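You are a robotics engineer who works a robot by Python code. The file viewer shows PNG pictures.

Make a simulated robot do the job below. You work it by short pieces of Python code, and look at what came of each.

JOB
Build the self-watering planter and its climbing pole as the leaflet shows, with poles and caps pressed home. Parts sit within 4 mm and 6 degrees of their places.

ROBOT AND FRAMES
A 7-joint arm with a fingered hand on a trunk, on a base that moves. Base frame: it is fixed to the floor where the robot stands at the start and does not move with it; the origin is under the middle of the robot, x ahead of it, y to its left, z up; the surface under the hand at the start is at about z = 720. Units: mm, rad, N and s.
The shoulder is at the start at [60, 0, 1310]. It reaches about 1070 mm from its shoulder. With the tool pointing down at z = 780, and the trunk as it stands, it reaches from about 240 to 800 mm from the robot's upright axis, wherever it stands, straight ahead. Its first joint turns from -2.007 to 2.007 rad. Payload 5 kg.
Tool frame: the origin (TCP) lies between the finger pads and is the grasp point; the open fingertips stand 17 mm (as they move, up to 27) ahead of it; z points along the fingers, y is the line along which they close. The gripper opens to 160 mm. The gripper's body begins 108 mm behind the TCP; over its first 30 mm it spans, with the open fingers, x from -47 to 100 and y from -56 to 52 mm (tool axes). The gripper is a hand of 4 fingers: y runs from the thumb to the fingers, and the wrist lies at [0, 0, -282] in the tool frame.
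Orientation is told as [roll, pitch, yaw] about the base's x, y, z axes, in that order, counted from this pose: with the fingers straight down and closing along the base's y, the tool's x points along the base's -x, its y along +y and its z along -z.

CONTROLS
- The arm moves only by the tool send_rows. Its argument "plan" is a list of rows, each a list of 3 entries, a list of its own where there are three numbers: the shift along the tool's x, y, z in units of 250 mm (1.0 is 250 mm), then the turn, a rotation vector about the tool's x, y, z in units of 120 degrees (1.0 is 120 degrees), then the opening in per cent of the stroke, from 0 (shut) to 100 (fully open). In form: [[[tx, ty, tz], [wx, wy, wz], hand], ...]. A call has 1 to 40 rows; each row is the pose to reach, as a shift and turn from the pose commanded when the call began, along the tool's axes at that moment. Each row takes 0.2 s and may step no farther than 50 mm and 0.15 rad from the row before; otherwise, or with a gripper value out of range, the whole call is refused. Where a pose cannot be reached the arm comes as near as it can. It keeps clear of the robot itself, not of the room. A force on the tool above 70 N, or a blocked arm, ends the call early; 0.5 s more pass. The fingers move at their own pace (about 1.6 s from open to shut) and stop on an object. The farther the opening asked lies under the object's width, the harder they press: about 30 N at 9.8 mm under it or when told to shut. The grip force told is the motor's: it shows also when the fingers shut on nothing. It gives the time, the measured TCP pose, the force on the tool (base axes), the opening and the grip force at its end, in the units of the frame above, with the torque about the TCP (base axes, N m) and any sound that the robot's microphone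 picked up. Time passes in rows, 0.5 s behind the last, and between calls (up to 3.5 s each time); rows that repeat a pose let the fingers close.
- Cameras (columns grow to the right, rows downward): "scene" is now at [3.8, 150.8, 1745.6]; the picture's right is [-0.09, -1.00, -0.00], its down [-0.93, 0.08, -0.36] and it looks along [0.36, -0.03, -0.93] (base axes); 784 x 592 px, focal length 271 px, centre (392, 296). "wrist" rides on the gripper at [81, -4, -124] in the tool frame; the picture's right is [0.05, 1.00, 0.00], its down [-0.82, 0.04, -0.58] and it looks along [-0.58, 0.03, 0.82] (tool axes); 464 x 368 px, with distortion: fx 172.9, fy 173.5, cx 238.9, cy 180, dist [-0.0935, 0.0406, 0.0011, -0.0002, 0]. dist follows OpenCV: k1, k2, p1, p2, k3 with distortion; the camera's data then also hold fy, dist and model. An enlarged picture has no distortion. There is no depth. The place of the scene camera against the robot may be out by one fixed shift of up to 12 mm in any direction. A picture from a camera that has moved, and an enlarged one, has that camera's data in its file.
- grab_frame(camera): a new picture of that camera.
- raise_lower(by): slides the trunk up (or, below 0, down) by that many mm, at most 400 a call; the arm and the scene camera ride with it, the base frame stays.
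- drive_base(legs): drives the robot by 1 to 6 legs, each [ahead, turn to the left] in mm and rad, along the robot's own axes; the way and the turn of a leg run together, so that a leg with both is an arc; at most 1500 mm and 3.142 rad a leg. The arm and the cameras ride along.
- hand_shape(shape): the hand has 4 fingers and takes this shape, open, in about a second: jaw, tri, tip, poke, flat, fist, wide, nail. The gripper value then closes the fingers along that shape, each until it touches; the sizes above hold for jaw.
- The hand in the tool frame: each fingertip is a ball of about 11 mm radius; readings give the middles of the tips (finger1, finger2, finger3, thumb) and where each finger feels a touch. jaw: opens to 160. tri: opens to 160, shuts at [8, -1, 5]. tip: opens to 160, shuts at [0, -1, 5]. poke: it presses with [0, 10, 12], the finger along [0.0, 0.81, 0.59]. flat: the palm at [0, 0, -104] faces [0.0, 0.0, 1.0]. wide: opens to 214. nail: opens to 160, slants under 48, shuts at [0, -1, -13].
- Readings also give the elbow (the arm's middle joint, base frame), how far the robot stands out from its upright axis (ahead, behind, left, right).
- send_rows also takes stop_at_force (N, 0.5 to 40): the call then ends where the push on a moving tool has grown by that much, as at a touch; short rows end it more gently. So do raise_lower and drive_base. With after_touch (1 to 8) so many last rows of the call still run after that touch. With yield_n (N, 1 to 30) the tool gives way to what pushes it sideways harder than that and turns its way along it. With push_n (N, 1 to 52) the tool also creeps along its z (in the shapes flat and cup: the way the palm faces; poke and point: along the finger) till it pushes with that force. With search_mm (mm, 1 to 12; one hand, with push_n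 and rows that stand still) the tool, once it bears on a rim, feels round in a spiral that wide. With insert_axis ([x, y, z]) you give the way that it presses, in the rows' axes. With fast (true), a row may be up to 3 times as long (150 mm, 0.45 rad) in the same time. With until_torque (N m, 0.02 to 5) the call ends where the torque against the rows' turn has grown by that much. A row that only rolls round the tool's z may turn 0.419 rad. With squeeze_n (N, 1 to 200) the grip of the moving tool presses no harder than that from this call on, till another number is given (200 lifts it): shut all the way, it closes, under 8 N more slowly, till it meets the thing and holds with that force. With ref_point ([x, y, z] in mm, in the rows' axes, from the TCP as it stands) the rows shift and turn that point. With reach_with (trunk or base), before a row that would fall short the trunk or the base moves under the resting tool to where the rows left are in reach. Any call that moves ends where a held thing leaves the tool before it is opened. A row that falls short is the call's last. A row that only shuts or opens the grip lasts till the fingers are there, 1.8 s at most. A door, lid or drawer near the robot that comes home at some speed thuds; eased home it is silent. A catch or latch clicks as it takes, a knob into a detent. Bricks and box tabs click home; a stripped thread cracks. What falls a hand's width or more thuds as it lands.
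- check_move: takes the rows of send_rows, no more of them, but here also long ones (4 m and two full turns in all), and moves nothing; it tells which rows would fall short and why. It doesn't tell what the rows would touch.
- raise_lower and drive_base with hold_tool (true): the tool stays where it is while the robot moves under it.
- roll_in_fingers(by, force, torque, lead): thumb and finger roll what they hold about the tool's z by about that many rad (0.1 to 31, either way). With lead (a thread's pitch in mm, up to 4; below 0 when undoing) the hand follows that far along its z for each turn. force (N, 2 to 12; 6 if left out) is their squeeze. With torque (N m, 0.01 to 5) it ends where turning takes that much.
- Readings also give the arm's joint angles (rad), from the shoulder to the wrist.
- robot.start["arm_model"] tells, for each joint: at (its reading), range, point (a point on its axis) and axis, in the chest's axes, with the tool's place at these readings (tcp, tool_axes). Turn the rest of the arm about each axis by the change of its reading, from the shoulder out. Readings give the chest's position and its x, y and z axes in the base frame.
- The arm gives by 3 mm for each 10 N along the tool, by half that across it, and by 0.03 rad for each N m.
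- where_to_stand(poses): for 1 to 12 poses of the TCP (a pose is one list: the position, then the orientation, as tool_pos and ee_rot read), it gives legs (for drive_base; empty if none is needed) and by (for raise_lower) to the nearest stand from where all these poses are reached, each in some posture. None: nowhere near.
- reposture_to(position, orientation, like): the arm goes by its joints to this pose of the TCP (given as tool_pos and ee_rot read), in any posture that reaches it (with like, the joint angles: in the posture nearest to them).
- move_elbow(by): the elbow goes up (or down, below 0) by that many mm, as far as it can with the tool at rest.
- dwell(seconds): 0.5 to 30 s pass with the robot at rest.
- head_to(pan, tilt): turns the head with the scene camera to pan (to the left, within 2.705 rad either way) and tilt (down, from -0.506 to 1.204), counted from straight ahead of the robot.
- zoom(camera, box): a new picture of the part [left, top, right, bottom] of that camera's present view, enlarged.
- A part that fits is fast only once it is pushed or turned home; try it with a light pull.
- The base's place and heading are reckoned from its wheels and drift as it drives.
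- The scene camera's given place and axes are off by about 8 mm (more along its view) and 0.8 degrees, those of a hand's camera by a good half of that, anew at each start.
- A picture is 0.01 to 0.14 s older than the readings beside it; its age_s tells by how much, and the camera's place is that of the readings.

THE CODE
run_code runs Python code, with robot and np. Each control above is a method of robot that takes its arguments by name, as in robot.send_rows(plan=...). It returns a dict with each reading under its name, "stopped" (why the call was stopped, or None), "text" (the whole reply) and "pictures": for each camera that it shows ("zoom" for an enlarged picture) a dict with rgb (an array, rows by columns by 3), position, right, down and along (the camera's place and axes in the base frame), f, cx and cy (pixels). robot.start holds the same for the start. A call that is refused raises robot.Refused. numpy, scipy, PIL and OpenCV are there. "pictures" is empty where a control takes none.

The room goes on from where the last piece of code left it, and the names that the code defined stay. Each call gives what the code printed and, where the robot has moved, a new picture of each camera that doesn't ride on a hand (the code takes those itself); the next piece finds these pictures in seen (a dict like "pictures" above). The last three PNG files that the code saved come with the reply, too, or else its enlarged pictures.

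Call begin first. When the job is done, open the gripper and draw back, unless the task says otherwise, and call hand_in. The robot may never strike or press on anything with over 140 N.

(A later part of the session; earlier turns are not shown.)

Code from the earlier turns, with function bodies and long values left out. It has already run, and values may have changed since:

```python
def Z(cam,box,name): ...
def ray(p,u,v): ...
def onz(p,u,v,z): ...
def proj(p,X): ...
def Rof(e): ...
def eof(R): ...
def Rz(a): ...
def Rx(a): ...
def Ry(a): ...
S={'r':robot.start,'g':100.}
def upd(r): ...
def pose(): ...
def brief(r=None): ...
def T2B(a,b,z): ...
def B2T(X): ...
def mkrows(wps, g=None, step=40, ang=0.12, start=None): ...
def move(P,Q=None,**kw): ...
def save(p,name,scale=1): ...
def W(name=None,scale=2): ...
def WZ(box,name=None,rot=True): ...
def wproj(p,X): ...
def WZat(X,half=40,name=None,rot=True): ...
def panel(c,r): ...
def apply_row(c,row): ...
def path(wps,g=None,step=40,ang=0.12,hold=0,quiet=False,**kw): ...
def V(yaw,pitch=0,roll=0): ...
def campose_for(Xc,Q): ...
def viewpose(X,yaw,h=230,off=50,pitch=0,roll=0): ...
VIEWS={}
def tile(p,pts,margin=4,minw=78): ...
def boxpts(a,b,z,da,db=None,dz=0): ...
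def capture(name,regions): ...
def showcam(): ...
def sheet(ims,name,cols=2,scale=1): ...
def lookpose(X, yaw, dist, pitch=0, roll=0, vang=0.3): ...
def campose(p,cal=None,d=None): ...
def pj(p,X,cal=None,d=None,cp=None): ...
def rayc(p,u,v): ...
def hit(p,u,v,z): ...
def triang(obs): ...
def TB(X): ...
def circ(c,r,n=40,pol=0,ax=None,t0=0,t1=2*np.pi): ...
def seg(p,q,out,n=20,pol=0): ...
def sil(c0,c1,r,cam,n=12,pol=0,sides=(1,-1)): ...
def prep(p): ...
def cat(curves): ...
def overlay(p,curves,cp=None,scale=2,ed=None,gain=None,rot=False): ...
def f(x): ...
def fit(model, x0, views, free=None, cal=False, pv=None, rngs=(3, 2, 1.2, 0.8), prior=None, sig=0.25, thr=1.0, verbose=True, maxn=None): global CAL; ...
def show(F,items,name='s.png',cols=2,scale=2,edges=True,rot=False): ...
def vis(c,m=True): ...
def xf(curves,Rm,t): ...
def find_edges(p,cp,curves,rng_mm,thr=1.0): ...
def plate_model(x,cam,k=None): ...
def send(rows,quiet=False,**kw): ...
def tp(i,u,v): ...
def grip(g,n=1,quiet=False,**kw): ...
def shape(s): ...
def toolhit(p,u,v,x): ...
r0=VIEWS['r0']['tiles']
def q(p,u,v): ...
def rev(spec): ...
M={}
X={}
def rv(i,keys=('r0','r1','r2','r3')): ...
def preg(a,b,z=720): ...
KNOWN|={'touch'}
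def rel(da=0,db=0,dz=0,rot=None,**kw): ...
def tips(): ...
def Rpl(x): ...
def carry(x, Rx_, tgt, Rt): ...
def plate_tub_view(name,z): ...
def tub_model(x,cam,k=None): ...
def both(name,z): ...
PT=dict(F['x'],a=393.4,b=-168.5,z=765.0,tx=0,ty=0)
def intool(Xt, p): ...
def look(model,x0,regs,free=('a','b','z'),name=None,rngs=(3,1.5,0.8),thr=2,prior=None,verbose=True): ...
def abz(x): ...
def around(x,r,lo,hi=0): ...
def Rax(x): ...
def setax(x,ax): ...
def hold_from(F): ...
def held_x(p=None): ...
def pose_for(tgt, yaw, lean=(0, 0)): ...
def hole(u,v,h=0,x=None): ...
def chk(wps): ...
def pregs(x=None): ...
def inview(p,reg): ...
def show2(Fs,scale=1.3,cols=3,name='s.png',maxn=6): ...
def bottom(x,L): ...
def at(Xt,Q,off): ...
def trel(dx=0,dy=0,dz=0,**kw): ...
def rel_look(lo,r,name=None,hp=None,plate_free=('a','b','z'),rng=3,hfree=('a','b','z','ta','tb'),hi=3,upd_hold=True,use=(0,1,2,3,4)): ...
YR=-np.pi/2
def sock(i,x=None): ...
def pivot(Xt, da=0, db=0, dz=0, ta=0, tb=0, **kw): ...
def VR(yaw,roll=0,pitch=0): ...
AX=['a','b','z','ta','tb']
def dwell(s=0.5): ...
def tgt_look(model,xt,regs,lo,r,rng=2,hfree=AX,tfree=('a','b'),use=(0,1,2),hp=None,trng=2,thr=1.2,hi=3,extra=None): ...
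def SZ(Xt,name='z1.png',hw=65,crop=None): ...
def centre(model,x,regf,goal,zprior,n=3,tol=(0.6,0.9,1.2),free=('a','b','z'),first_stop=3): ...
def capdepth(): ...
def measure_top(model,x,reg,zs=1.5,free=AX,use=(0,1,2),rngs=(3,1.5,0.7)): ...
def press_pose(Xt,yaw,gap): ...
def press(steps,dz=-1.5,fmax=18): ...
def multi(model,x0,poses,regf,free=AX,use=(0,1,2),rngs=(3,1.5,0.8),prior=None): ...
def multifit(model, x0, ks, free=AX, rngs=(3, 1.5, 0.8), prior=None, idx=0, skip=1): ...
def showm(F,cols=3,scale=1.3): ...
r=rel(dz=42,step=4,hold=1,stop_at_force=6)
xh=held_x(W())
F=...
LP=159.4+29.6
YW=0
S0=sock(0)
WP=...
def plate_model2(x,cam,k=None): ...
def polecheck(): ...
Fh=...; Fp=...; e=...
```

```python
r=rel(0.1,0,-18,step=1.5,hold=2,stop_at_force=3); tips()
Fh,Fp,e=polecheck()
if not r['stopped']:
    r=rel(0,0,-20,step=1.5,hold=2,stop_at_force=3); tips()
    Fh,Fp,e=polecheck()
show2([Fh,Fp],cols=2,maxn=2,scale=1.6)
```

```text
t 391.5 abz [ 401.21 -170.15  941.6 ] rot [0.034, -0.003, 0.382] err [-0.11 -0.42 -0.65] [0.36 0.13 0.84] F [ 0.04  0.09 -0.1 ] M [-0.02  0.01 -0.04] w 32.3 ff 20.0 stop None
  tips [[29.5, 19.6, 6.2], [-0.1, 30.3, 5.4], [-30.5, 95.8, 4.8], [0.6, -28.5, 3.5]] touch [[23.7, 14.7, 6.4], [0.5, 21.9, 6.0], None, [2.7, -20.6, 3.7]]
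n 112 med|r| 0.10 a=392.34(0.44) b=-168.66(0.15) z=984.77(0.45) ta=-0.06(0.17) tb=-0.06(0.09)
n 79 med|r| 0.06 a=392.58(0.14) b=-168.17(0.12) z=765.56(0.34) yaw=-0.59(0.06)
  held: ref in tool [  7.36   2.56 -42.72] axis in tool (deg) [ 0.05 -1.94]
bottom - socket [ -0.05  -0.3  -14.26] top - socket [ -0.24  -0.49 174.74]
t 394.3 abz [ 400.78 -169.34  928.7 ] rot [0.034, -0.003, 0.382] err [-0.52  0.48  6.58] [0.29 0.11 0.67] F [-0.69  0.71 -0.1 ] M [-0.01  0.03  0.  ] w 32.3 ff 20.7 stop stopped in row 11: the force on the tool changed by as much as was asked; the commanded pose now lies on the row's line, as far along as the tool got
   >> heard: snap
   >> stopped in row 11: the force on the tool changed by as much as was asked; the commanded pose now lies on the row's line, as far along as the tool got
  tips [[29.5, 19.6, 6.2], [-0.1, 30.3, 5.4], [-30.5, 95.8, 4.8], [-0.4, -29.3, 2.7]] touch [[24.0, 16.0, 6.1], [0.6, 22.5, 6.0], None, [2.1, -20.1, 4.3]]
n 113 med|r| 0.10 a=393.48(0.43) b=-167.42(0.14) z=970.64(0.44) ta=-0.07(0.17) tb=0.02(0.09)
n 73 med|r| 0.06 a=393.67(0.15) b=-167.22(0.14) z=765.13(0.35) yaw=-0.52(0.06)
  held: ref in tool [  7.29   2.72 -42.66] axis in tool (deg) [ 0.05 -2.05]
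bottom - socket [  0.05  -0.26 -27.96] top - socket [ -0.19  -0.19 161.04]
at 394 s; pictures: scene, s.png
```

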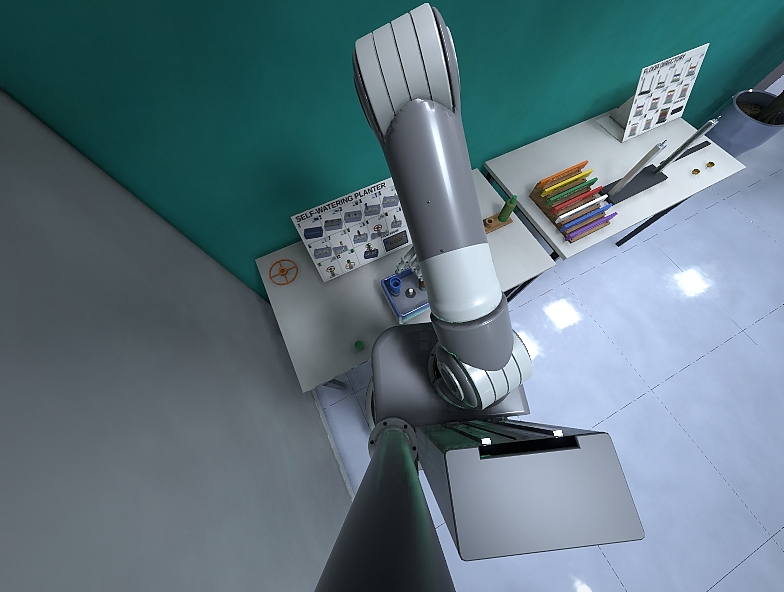

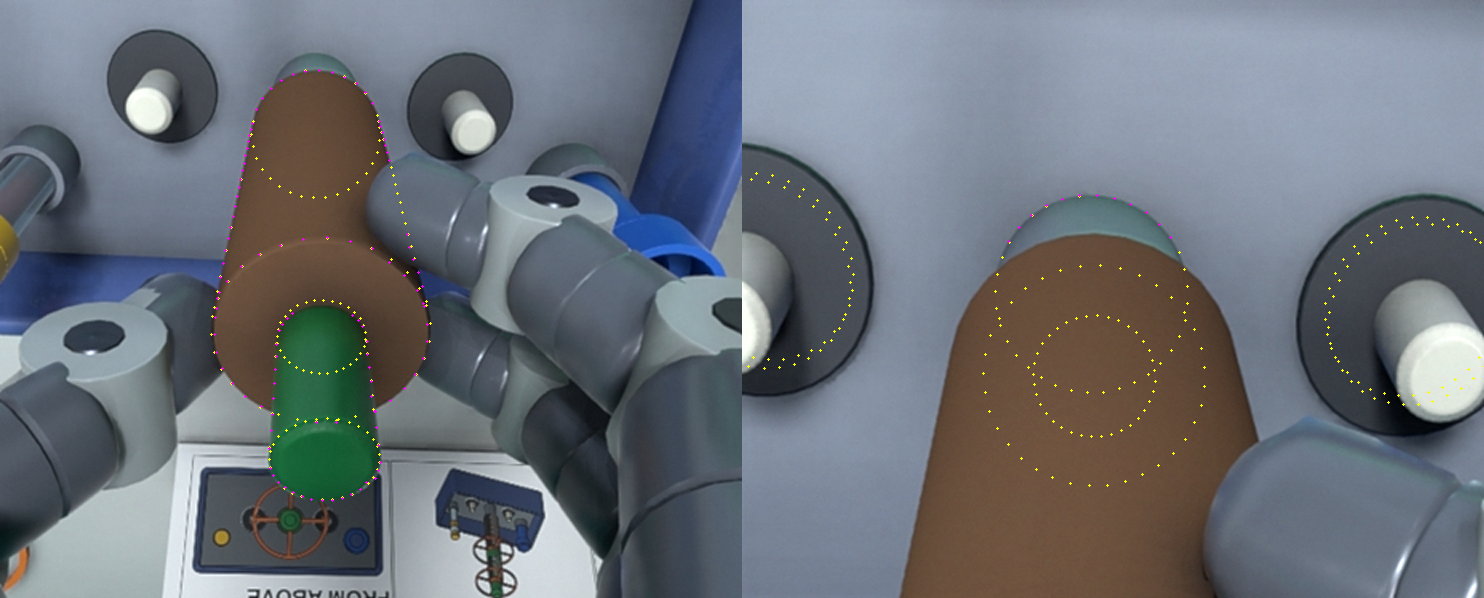

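```python
n=press(4,fmax=12)
Fh,Fp,e=polecheck()
rel(dz=n*1.5-0.3,step=1.5,hold=2); print(S['r'].get('mean force'))
Fh,Fp,e=polecheck()
grip(46,2); tips()
rel(dz=70,step=10,stop_at_force=4)
xb_=dict(Fh['x'],a=393.2,b=-169.3,z=970,ta=0,tb=0)
F=measure_top(M['pole2'],xb_,around(xb_,26,162,2),zs=2); show2([F],cols=1,scale=1.7)
```

```text
z 928.6 F [0.1  0.12 3.41] tips [-0.1, 30.3, 5.4] [-0.4, -29.3, 2.7] 
   z 928.4 F [-0.06  0.47  6.37] tips [-0.1, 30.3, 5.4] [-0.4, -29.3, 2.7] 
   z 927.6 F [0.25 0.2  9.68] tips [-0.1, 30.3, 5.4] [-0.4, -29.3, 2.7] 
   z 927.2 F [-0.07  0.53 15.23] tips [0.0, 28.6, 6.5] [-0.4, -29.3, 2.7] 
n 116 med|r| 0.20 a=395.67(0.47) b=-167.92(0.16) z=968.91(0.46) ta=0.52(0.18) tb=0.06(0.11)
n 74 med|r| 0.05 a=394.03(0.16) b=-167.81(0.14) z=764.53(0.36) yaw=-0.57(0.06)
  held: ref in tool [  5.57   2.66 -42.54] axis in tool (deg) [ 0.66 -1.96]
bottom - socket [ -0.08  -0.3  -29.08] top - socket [  1.65  -0.11 159.91]
t 399.9 abz [ 400.54 -168.59  928.  ] rot [0.032, -0.003, 0.382] err [-0.24  0.74 -0.4 ] [-1.86 -0.75 -0.01] F [-0.45 -0.04  0.1 ] M [-0.08 -0.04  0.02] w 33.6 ff 20.2 stop None
[0.02, -0.34, -0.17]
n 117 med|r| 0.13 a=394.46(0.49) b=-168.52(0.15) z=969.98(0.45) ta=0.02(0.19) tb=0.10(0.09)
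n 76 med|r| 0.07 a=394.37(0.15) b=-168.68(0.13) z=764.93(0.35) yaw=-0.56(0.06)
  held: ref in tool [  6.69   2.29 -42.6 ] axis in tool (deg) [ 0.33 -1.88]
bottom - socket [  0.02  -0.17 -28.43] top - socket [  0.09   0.16 160.57]
t 401.6 abz [ 400.67 -168.54  927.8 ] rot [0.034, -0.002, 0.381] err [ 0.01  0.43 -0.4 ] [ 0.56  1.3  -1.  ] F [0.3 0.2 0. ] M [ 0.03 -0.01  0.03] w 72.6 ff 0.1 stop None
  tips [[30.1, 46.1, 5.4], [0.4, 47.3, 6.2], [-29.9, 124.0, -15.3], [0.1, -49.2, 3.0]] touch None
t 404.8 abz [ 400.41 -169.73  998.3 ] rot [0.034, -0.004, 0.381] err [-0.25 -0.9   0.23] [ 1.11 -0.99 -0.66] F [-1.39  0.02 -0.2 ] M [ 0.01 -0.01 -0.01] w 72.6 ff 0.1 stop None
n 120 med|r| 0.07 a=394.22(0.41) b=-168.58(0.13) z=972.31(0.77) ta=-0.05(0.15) tb=0.14(0.08)
  in plate terms [ 392.88 -169.01  971.01] plate shift [1.34 0.43 1.3 ] in tool [ 6.98  0.49 26.45]
at 405 s; pictures: scene, s.png
```

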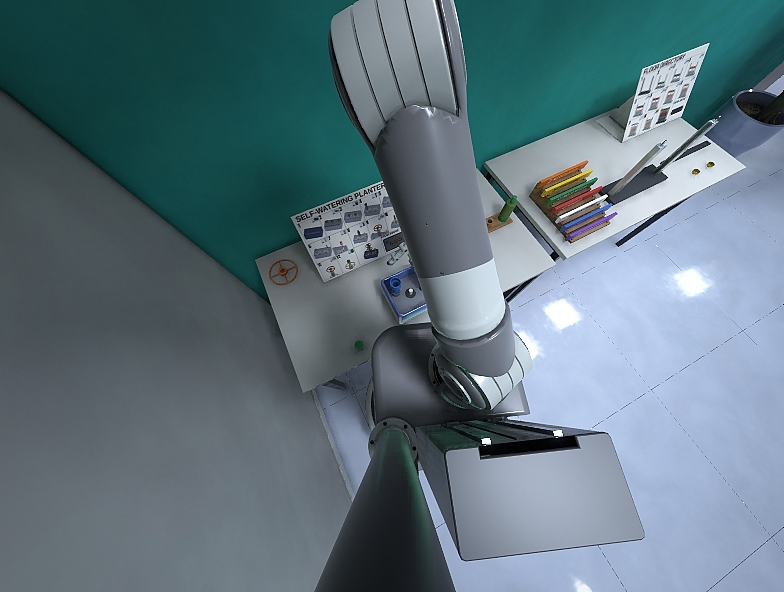

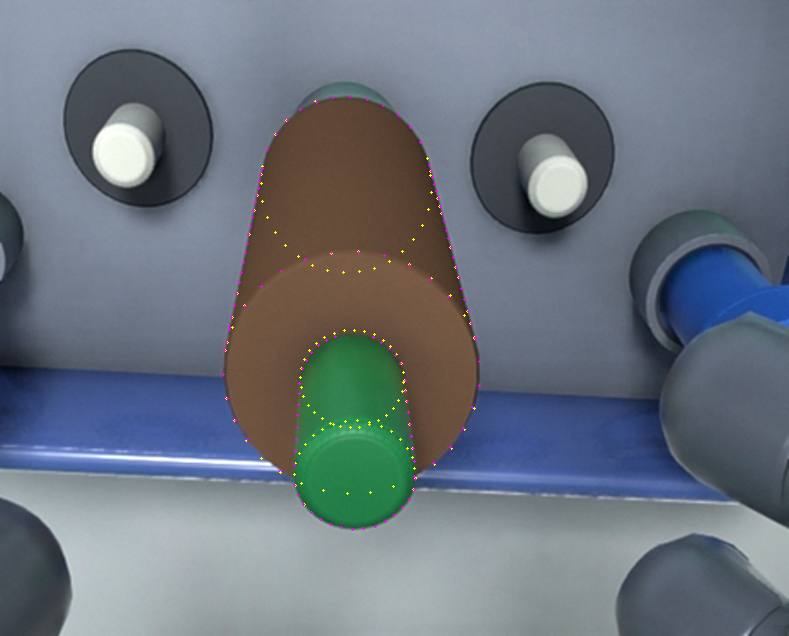

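```python
X['brown_set']=dict(F['x'],a=393.1,b=-169.2,z=970.3,ta=0,tb=0)
rel(dz=40,step=20,quiet=True)
def P6(abz_,Q): return list(map(float,np.r_[TB(abz_),eof(Q)]))
for nm,ps in dict(ring2=[P6([710,-414,738],V(-0.78)),P6([710,-414,900],V(-0.78)),P6([393,-169,1010],V(-0.78))],green=[P6([537,-683,828],V(YR)),P6([537,-683,1000],V(YR)),P6([400,-169,1090],V(0))],ring1=[P6([730,322,738],V(0.78)),P6([730,322,900],V(0.78)),P6([393,-169,1130],V(0.78))]).items():
    r=robot.where_to_stand(poses=ps); print(nm,r['text'])
print(S['r']['text'])
```

```text
ring2 legs: [[0.0, -0.785], [212.1, 0.0], [0.0, 0.785]]
by: -200.0
green legs: [[0.0, -0.785], [212.1, 0.0], [0.0, 0.785]]
by: -100.0
ring1 legs: [[0.0, 0.464], [167.7, 0.0], [0.0, -0.464]]
by: -100.0
time_s: 405.6
tool_pos: [435.9, -8.4, 1038.4]
ee_rot: [0.034, -0.004, 0.381]
force: [-0.2, 0.7, 0.1]
moment: [0.01, 0.0, -0.03]
width: 72.6
finger_force: 0.2
shape: tri
fingertips: [[30.1, 46.1, 5.4], [0.4, 47.3, 6.2], [-29.9, 124.0, -15.3], [0.1, -49.2, 3.0]]
joint angles: [-0.696, 0.513, -0.82, 2.337, -2.192, -0.689, 0.625]
elbow: [242.9, 118.2, 1634.7]
joints allow a turn about the tool's z of: [2.443, -4.014]
trunk travel left (down, up): [-922.0, 68.0]
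robot x, y, heading: [1.2, -0.3, -0.002]
stands out: [502.0, 302.0, 345.0, 345.0]
chest position: [0.4, 0.6, 1312.7]
chest axes: [[1.0, 0.0, -0.0001], [0.0, 1.0, 0.0], [0.0001, 0.0, 1.0]]
head pan, tilt: [-0.089, 1.201]
at 406 s; pictures: scene
```

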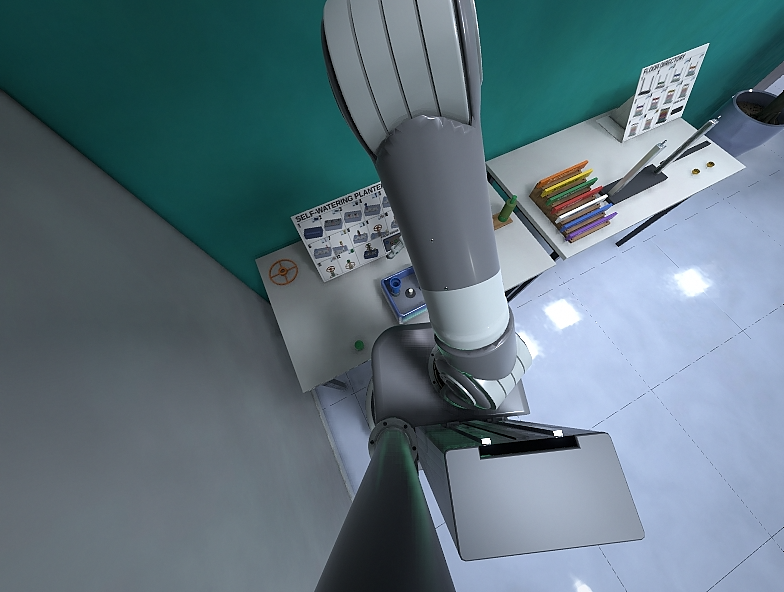

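```python
sheet([overlay(VIEWS[k]['full'],None,scale=1.5,gain=1.5) for k in ('p5','p4','t1','t2')],'s.png',2)
sc=robot.start['pictures']['scene']
for z in (1100,1150,1200): print(z,[onz(sc,u,v,z).round() for u,v in ((378,335),(395,325),(460,320),(373,400),(528,412))])
```

```text
1100 [array([ 156.,  171., 1100.]), array([ 177.,  128., 1100.]), array([ 176.,  -33., 1100.]), array([  11.,  193., 1100.]), array([ -44., -144., 1100.])]
1150 [array([ 144.,  170., 1150.]), array([ 164.,  130., 1150.]), array([ 162.,  -19., 1150.]), array([  10.,  189., 1150.]), array([ -40., -121., 1150.])]
1200 [array([ 132.,  168., 1200.]), array([ 150.,  132., 1200.]), array([ 149.,   -4., 1200.]), array([   9.,  186., 1200.]), array([ -36.,  -98., 1200.])]
at 406 s; pictures: s.png
```

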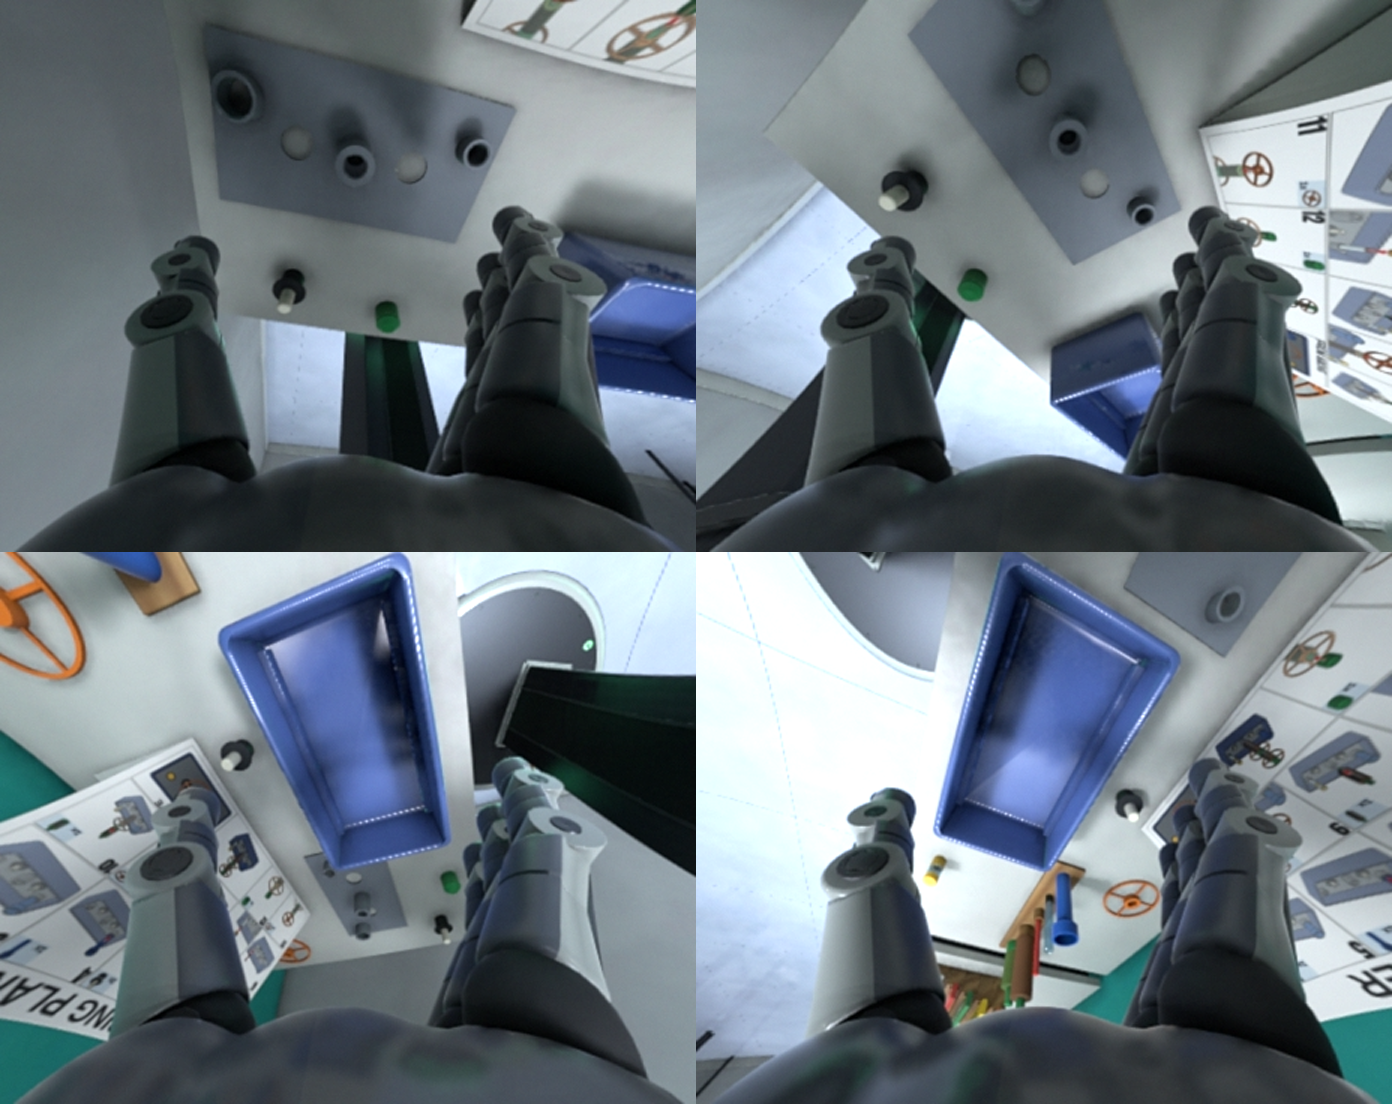

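```python
path([(T2B(450,-300,1040),V(-0.3)),(T2B(500,-380,1000),V(-0.785))],step=25,hold=1)
shape('tip'); grip(45,1,quiet=True)
def drive(legs,**kw):
    r=upd(robot.drive_base(legs=legs,**kw)); S['cmd']=pose(); S['n']=1
    print('drive',r['robot x, y, heading'],'abz',B2T(pose()[0]),r['stopped'],[l for l in r['text'].split('\n') if l.split(':')[0] not in KNOWN]); return r
r=drive([[110,0]])
assert not r['stopped']
GREG=[boxpts(710,-414,720,62,62,16),boxpts(710,-414,720,20,20,16)]
chk([(T2B(700,-410,860),V(-0.785)),(T2B(710,-414,738),V(-0.785))])
move(T2B(690,-395,860),V(-0.785),step=25,hold=1); capture('g0',GREG); print(S['r']['joint angles'],S['r']['elbow'])
sheet([overlay(t,None,scale=1.7) for t in VIEWS['g0']['tiles']],'s.png',2)
```

```text
t 408.4 abz [ 500.55 -380.83 1000.3 ] rot [0.003, -0.002, -0.407] err [ 0.55 -0.83  0.3 ] [ 1.97 -3.02 -2.  ] F [0.56 0.32 0.4 ] M [0.02 0.02 0.  ] w 72.8 ff 0.0 stop None
drive [111.5, 0.7, -0.0] abz [ 601.51 -422.99 1000.2 ] None []
every row is in reach
fingertips at the last pose, as now bent (base frame): [[835.0, 6.0, 753.0], [831.0, -78.0, 732.0], [889.0, -18.0, 753.0], [794.0, -166.0, 734.0]]
t 415.3 abz [ 690.78 -395.76  859.6 ] rot [-0.001, 0.003, -0.404] err [ 0.78 -0.76 -0.4 ] [0.26 3.15 1.  ] F [-1.17 -0.5  -0.1 ] M [ 0.02 -0.03  0.01] w 71.8 ff 0.1 stop None
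[-0.264, 1.292, -0.695, 1.382, -1.901, -0.976, 1.482] [544.6, 75.0, 1389.2]
at 415 s; pictures: scene, s.png
```

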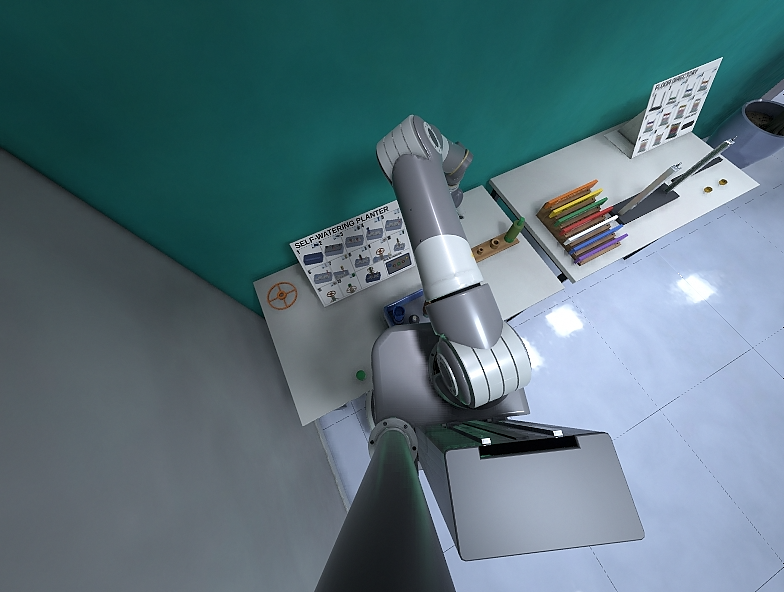

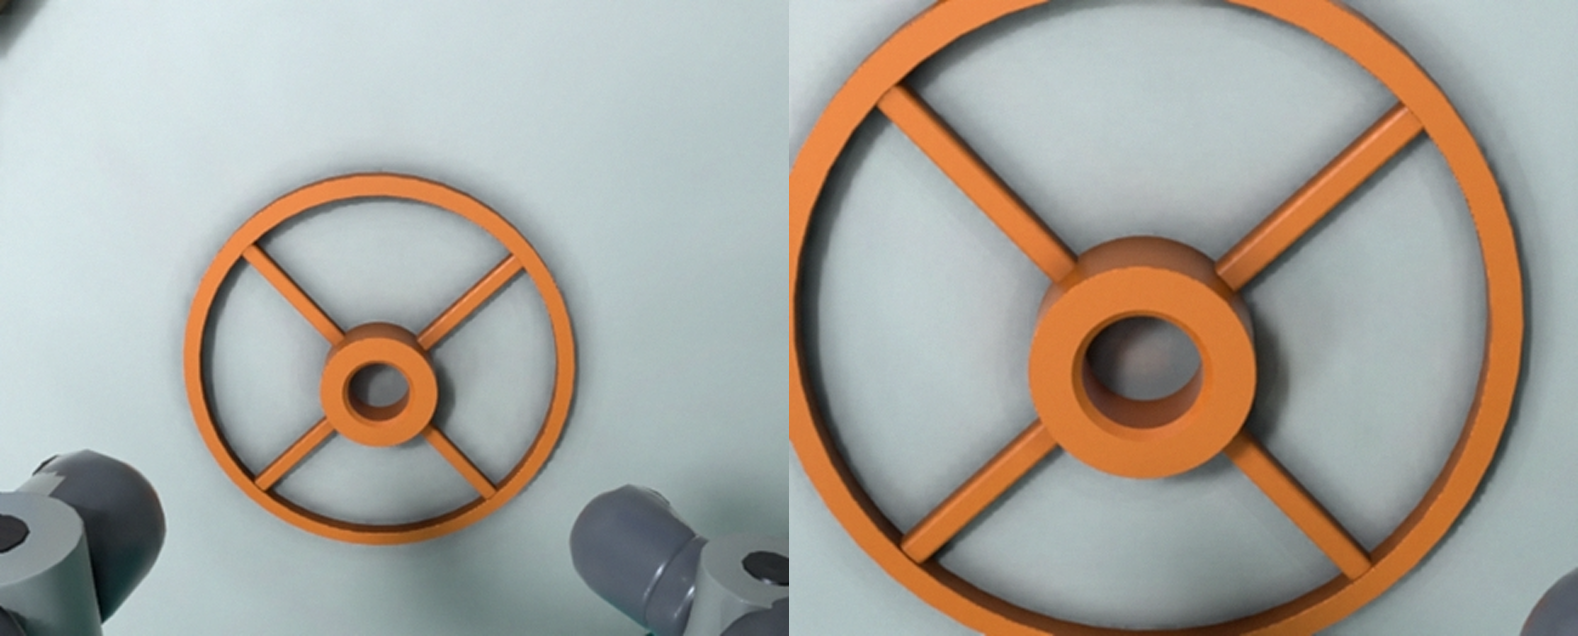

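```python
print('back wall foot',hit(r0[0],70/2,258/2,0),hit(r0[3],(1040-928)/2,(885-748)/2,0))
move(T2B(650,-380,830),VR(-0.6,0,-0.35),step=20,hold=1); capture('g1',GREG)
move(T2B(700,-404,800),V(-0.785),step=20,hold=1); capture('g2',GREG)
def ring_model(x,cam,k=None):
    Rm=Rax(x)@Rz(np.radians(x['yaw'])); t=abz(x); cl=Rm.T@(cam-t); cs=[]; H=x['H']; zr=-H+x['t']
    def side(c,s):
        dd=cl[:2]-c[0][:,:2]; fc=(dd*c[2][:,:2]).sum(1)/np.linalg.norm(dd,axis=1)
        return vis(c,{'all':fc>-2,'near':fc>0.15,'far':fc<-0.1}[s])
    cs+=[side(circ((0,0,0),x['Rh'],36),'all'),side(circ((0,0,0),x['ri']+x['ch'],36),'all'),side(circ((0,0,-H),x['Rh'],36),'near')]
    cs+=[side(circ((0,0,zr),x['R'],60),'far'),side(circ((0,0,-H),x['R'],60),'near'),side(circ((0,0,zr),x['Ri'],60),'near'),side(circ((0,0,-H),x['Ri'],60),'far')]
    for j in range(4):
        d=np.array([np.cos(j*np.pi/2),np.sin(j*np.pi/2),0])
        cs+=[vis(s) for s in sil(d*(x['Rh']+8)+[0,0,-H+x['zs']],d*(x['Ri']-4)+[0,0,-H+x['zs']],x['rs'],cl,8)]
    return xf(cs,Rm,t)
h=hit(VIEWS['g0']['tiles'][1],(1142-789)/1.7,372/1.7,734); print(h)
x0=dict(a=h[0],b=h[1],z=734,yaw=-0.6,H=13.5,t=5.5,Rh=16.8,ri=9.3,ch=1.2,R=57,Ri=52,zs=2.7,rs=2.5,ta=0,tb=0)
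GV={k:VIEWS[k]['tiles'] for k in ('g0','g1','g2')}
F=fit(ring_model,x0,GV,free=['a','b','z','yaw','H','t','Rh','ch','R','Ri','rs'],pv=(0.9,0.0012),rngs=(2.5,1.8,1.2,0.7),thr=2.5)
show(F,[('g0',0),('g1',0),('g2',0),('g1',1)],scale=1.7)
```

```text
back wall foot [  878.37 -1292.27     0.  ] [  875.66 -1291.49     0.  ]
t 416.9 abz [ 650.72 -379.32  830.2 ] rot [0.0, -0.352, -0.219] err [0.72 0.68 0.2 ] [-0.44 -1.95  1.  ] F [-0.07  0.35 -0.4 ] M [-0.01 -0.01 -0.01] w 71.9 ff 0.0 stop None
t 418.6 abz [ 700.15 -403.05  800.4 ] rot [0.003, 0.003, -0.404] err [0.15 0.95 0.4 ] [3.94 1.58 1.  ] F [ 0.89  0.07 -0.5 ] M [ 0.02 -0.02  0.01] w 71.9 ff 0.1 stop None
[ 709.32 -415.06  734.  ]
n 1222 med|r| 0.15 a=710.43(1.21) b=-415.47(1.05) z=730.92(2.24) yaw=0.68(0.07) H=12.99(0.18) t=6.33(0.22) Rh=17.98(0.20) ch=0.37(0.11) R=56.08(0.59) Ri=54.27(0.56) rs=2.90(0.05)
at 419 s; pictures: scene, s.png
```

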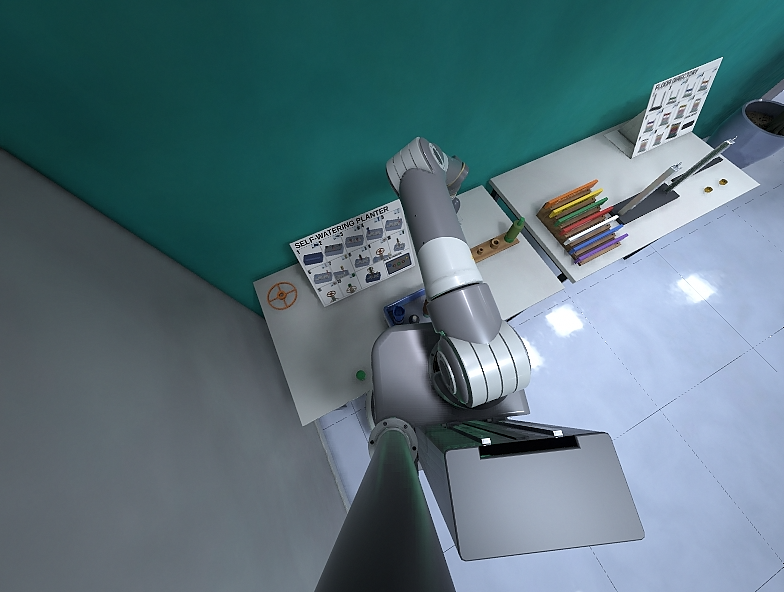

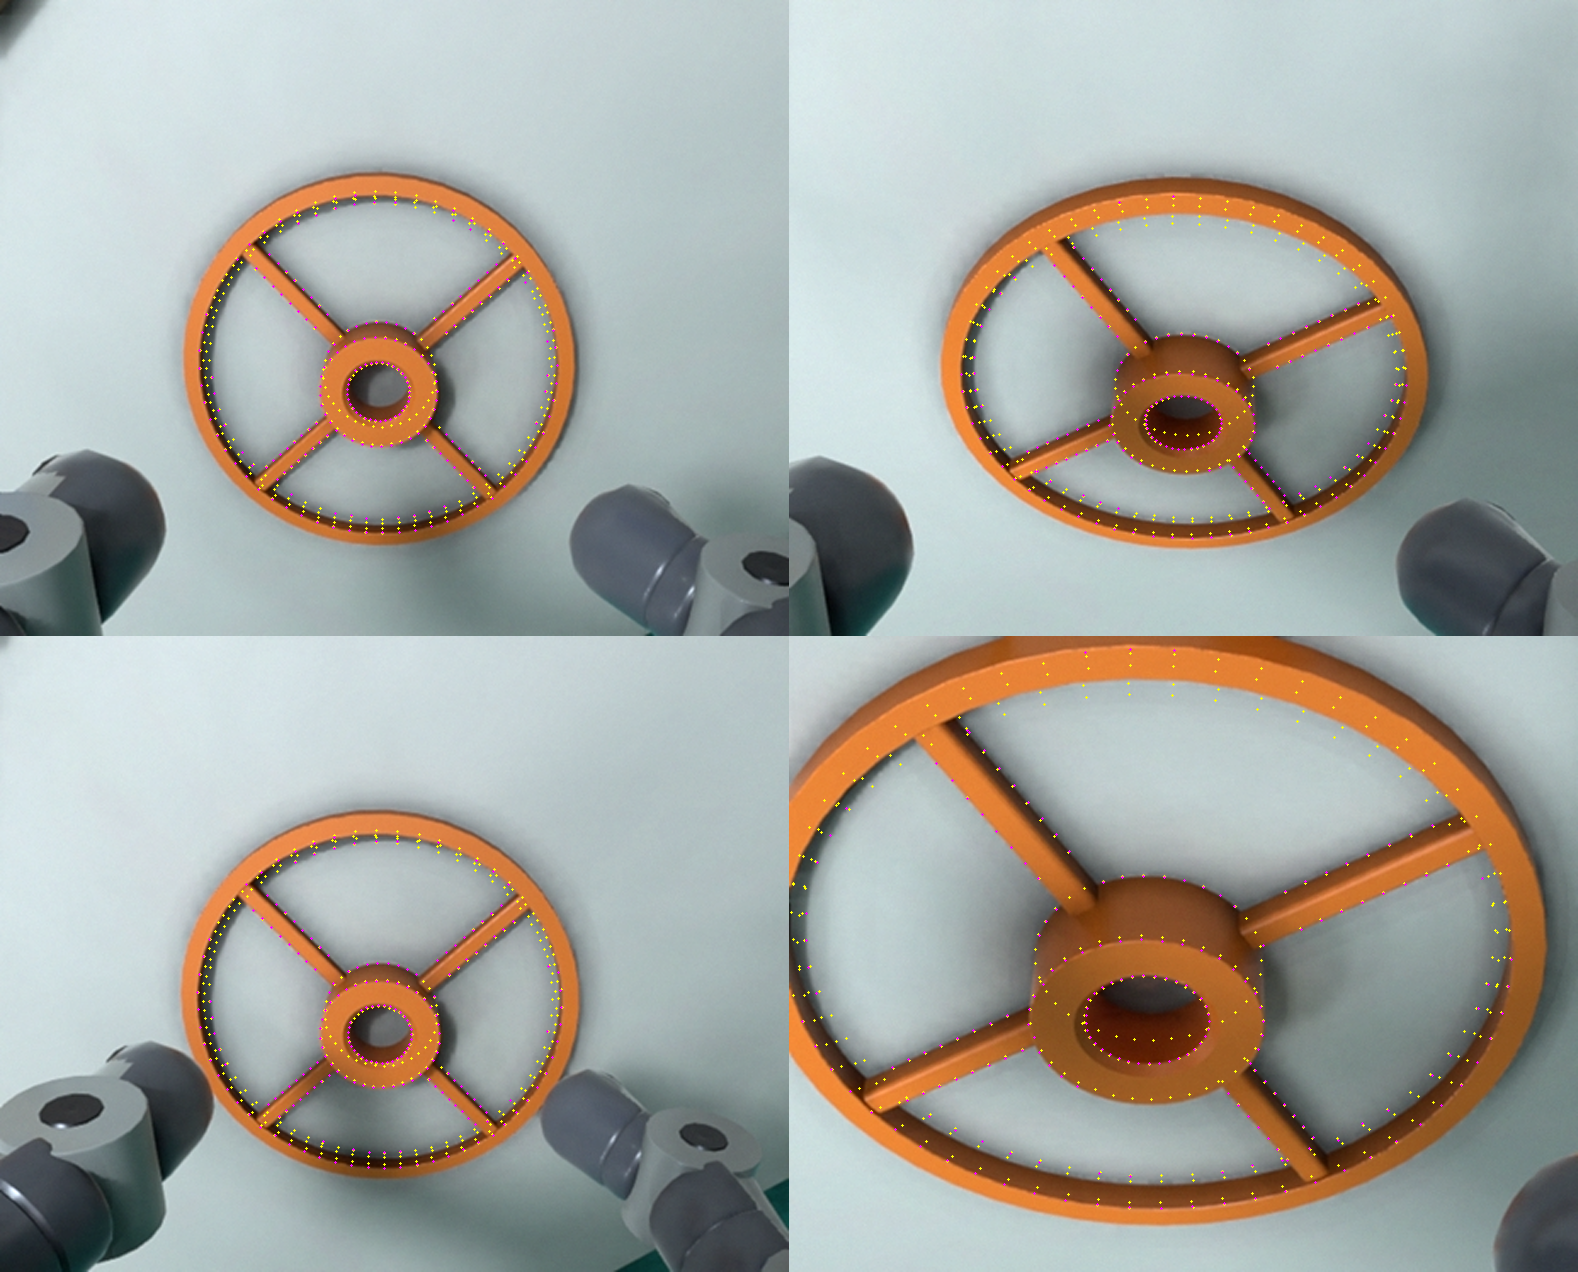

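```python
def ring_model(x,cam,k=None):
    Rm=Rax(x)@Rz(np.radians(x['yaw'])); t=abz(x); cl=Rm.T@(cam-t); cs=[]; H=x['H']; zr=-H+x['t']
    def side(c,s):
        dd=cl[:2]-c[0][:,:2]; fc=(dd*c[2][:,:2]).sum(1)/np.linalg.norm(dd,axis=1)
        return vis(c,{'all':fc>-2,'near':fc>0.3,'far':fc<-0.3}[s])
    cs+=[side(circ((0,0,0),x['Rh'],36),'all'),side(circ((0,0,0),x['ri']+x['ch'],36),'near'),side(circ((0,0,-H),x['Rh'],36),'near')]
    cs+=[side(circ((0,0,zr),x['R'],60),'far'),side(circ((0,0,-H),x['R'],60),'near'),side(circ((0,0,zr),x['Ri'],60),'near'),side(circ((0,0,-H),x['Ri'],60),'far'),side(circ((0,0,zr),x['Ri'],60),'far')]
    for j in range(4):
        d=np.array([np.cos(j*np.pi/2),np.sin(j*np.pi/2),0])
        cs+=[vis(s) for s in sil(d*(x['Rh']+8)+[0,0,-H+x['zs']],d*(x['Ri']-4)+[0,0,-H+x['zs']],x['rs'],cl,8)]
    return xf(cs,Rm,t)
x0=dict(F['x'],a=709.3,b=-414.7,z=733,H=12.5,t=6,R=61.5,Ri=56,Rh=17.8,ch=1.2,rs=2.8,zs=3)
F=fit(ring_model,x0,GV,free=['a','b','z','yaw','H','t','Rh','ch','R','Ri','rs','zs'],pv=(0.9,0.0012),rngs=(2.5,1.8,1.2,0.7),thr=2.5,prior=dict(z=(733,0.7)))
X['ring']=dict(F['x'])
show(F,[('g2',0),('g1',1)],scale=1.7)
```

```text
n 1335 med|r| 0.07 a=709.85(0.68) b=-415.06(0.65) z=732.92(0.67) yaw=0.69(0.07) H=13.51(0.16) t=5.50(0.13) Rh=18.01(0.08) ch=1.18(0.13) R=61.04(0.25) Ri=56.07(0.22) rs=2.89(0.04) zs=2.16(0.14)
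at 419 s; pictures: s.png
```

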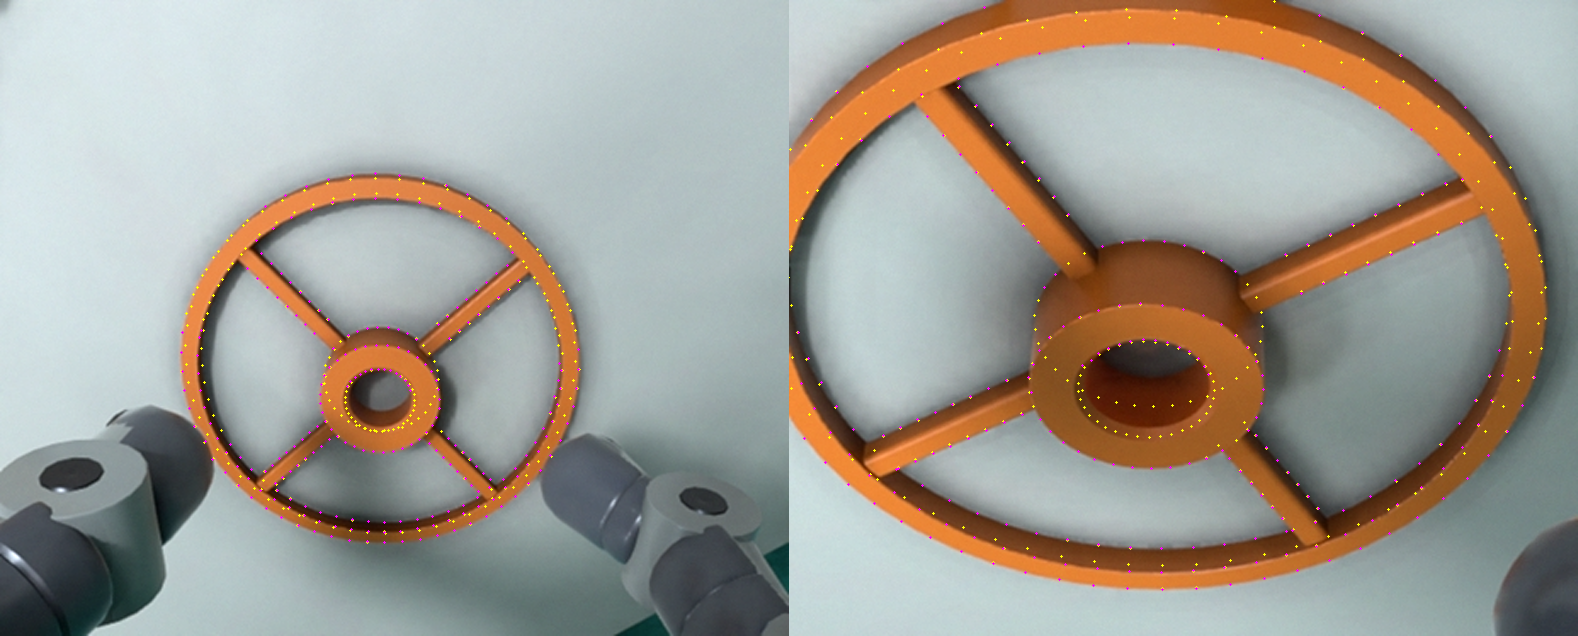

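```python
xr_=dict(X['ring']); RY=np.radians(xr_['yaw'])-np.pi/4
Qg=VR(RY,0.035); grip(31,1,quiet=True)
def rreg(x): return around(x,63,14,2)
move(*at(abz(xr_),Qg,[0,0,35]),step=10,hold=1)
def ringlook(x,free=('a','b','z','yaw'),rngs=(3,1.5,0.7),prior=None):
    F=look(ring_model,x,[around(x,63,14,2),around(x,22,14,2)],free=free,rngs=rngs,thr=2.5,prior=prior); print('  in tool',intool(abz(F['x']),F['p'])); return F
F=ringlook(xr_); it=intool(abz(F['x']),F['p'])
trel(it[0],it[1]-0.3,it[2]-16,step=4,hold=2,stop_at_force=3)
F=ringlook(F['x']); it=intool(abz(F['x']),F['p'])
if abs(it[0])>0.5 or abs(it[1]-0.3)>1: 
    trel(it[0]*0.9,(it[1]-0.3)*0.9,0,hold=2,quiet=True); F=ringlook(F['x'])
r=rel(dz=-13,step=1,hold=1,stop_at_force=2); tips()
F=ringlook(F['x']); show2([F],cols=2,scale=1.7)
```

```text
t 421.4 abz [ 708.27 -415.88  767.6 ] rot [0.034, 0.0, -0.395] err [-0.73  0.05 -0.3 ] [-0.92  0.38 -1.67] F [ 0.35  0.07 -0.1 ] M [-0.   -0.03  0.02] w 49.5 ff 0.0 stop None
n 340 med|r| 0.06 a=710.28(0.10) b=-416.07(0.08) z=732.26(0.20) yaw=0.80(0.10)
  in tool [ 0.18  0.61 34.34]
t 423.1 abz [ 709.4  -414.93  748.7 ] rot [0.036, -0.003, -0.395] err [ 0.02  0.19 -0.82] [-0.04 -3.23 -1.34] F [-0.39  0.37  0.2 ] M [-0.01  0.02 -0.02] w 49.5 ff 0.0 stop None
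n 353 med|r| 0.07 a=710.95(0.10) b=-414.31(0.08) z=733.06(0.18) yaw=0.76(0.10)
  in tool [ 0.14  0.27 16.73]
t 425.7 abz [ 709.1  -414.06  740.9 ] rot [0.035, -0.001, -0.394] err [-0.29  1.03  4.54] [-0.19 -0.35 -0.07] F [-0.45 -0.04  1.1 ] M [-0.02  0.05  0.01] w 49.1 ff 0.1 stop stopped in row 11: the force on the tool changed by as much as was asked; the commanded pose now lies on the row's line, as far along as the tool got
   >> stopped in row 11: the force on the tool changed by as much as was asked; the commanded pose now lies on the row's line, as far along as the tool got
  tips [[29.8, 124.6, -15.9], [0.2, 34.5, 6.6], [-29.7, 122.3, -13.8], [0.7, -37.3, 4.4]] touch [None, None, None, [2.4, -41.7, 18.3]]
n 358 med|r| 0.08 a=709.78(0.10) b=-414.89(0.09) z=732.91(0.17) yaw=0.67(0.10)
  in tool [-0.51  0.42  7.1 ]
at 426 s; pictures: scene, s.png
```

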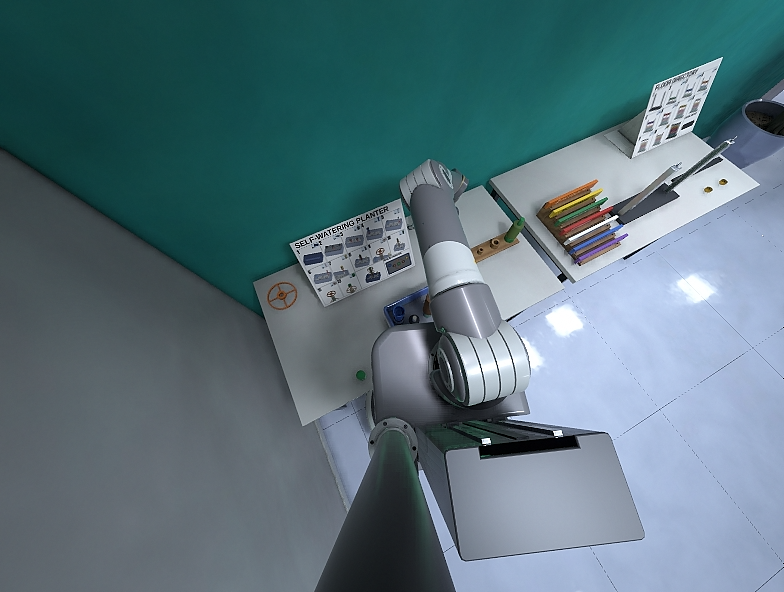

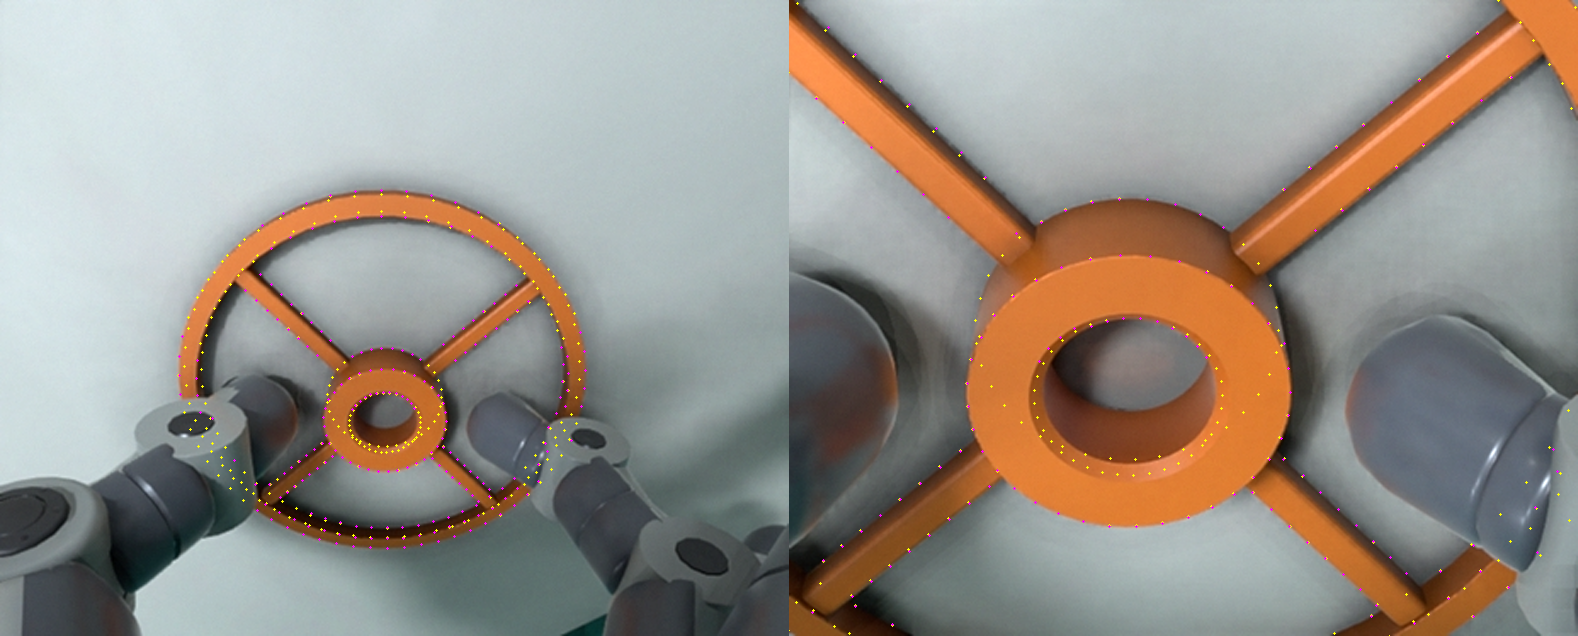

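```python
trel(-0.3,0,-0.2,quiet=True)
grip(0,10,squeeze_n=7); tips()
if S['r']['finger_force']<5: grip(0,5); tips()
RF=['a','b','z','yaw','ta','tb']
F=ringlook(F['x'],RF)
rel(dz=16,step=3,hold=2); tips()
x0=dict(F['x']); x0['z']+=16
F=ringlook(x0,RF,rngs=(4,2.5,1.5,0.7)); hold_from(F); show2([F],cols=2,scale=1.7)
```

```text
t 428.9 abz [ 710.07 -415.41  740.8 ] rot [0.035, -0.001, -0.394] err [ 0.4  -0.52  0.1 ] [0. 0. 0.] F [ 0.37 -0.15  0.5 ] M [-0.01  0.    0.01] w 31.3 ff 6.9 stop None
  tips [[30.2, 98.1, 4.1], [-0.1, 24.1, 5.7], [-29.7, 107.7, -1.9], [0.8, -27.8, 4.7]] touch [None, [-0.8, 17.0, 6.8], None, [-0.4, -18.1, 5.3]]
n 310 med|r| 0.08 a=708.15(0.12) b=-416.06(0.11) z=733.22(0.22) yaw=0.66(0.14) ta=0.03(0.22) tb=0.29(0.23)
  in tool [ 0.76 -0.78  6.84]
t 430.6 abz [ 709.36 -415.02  757.6 ] rot [0.037, -0.002, -0.394] err [-0.44  0.04  0.87] [ 1.46 -1.69  0.  ] F [ 0.78 -0.2  -0.3 ] M [ 0.01 -0.01 -0.01] w 31.3 ff 7.0 stop None
  tips [[30.2, 98.1, 4.1], [-0.1, 24.1, 5.7], [-29.7, 107.7, -1.9], [0.8, -27.8, 4.7]] touch [None, [-0.2, 16.5, 7.5], None, [-0.5, -17.5, 4.7]]
n 309 med|r| 0.09 a=708.37(0.12) b=-414.30(0.11) z=748.69(0.23) yaw=0.65(0.13) ta=-0.13(0.23) tb=0.15(0.23)
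  in tool [ 0.76 -0.84  6.79]
  held: ref in tool [ 0.76 -0.84  6.79] axis in tool (deg) [-0.09 -2.13]
at 431 s; pictures: scene, s.png
```

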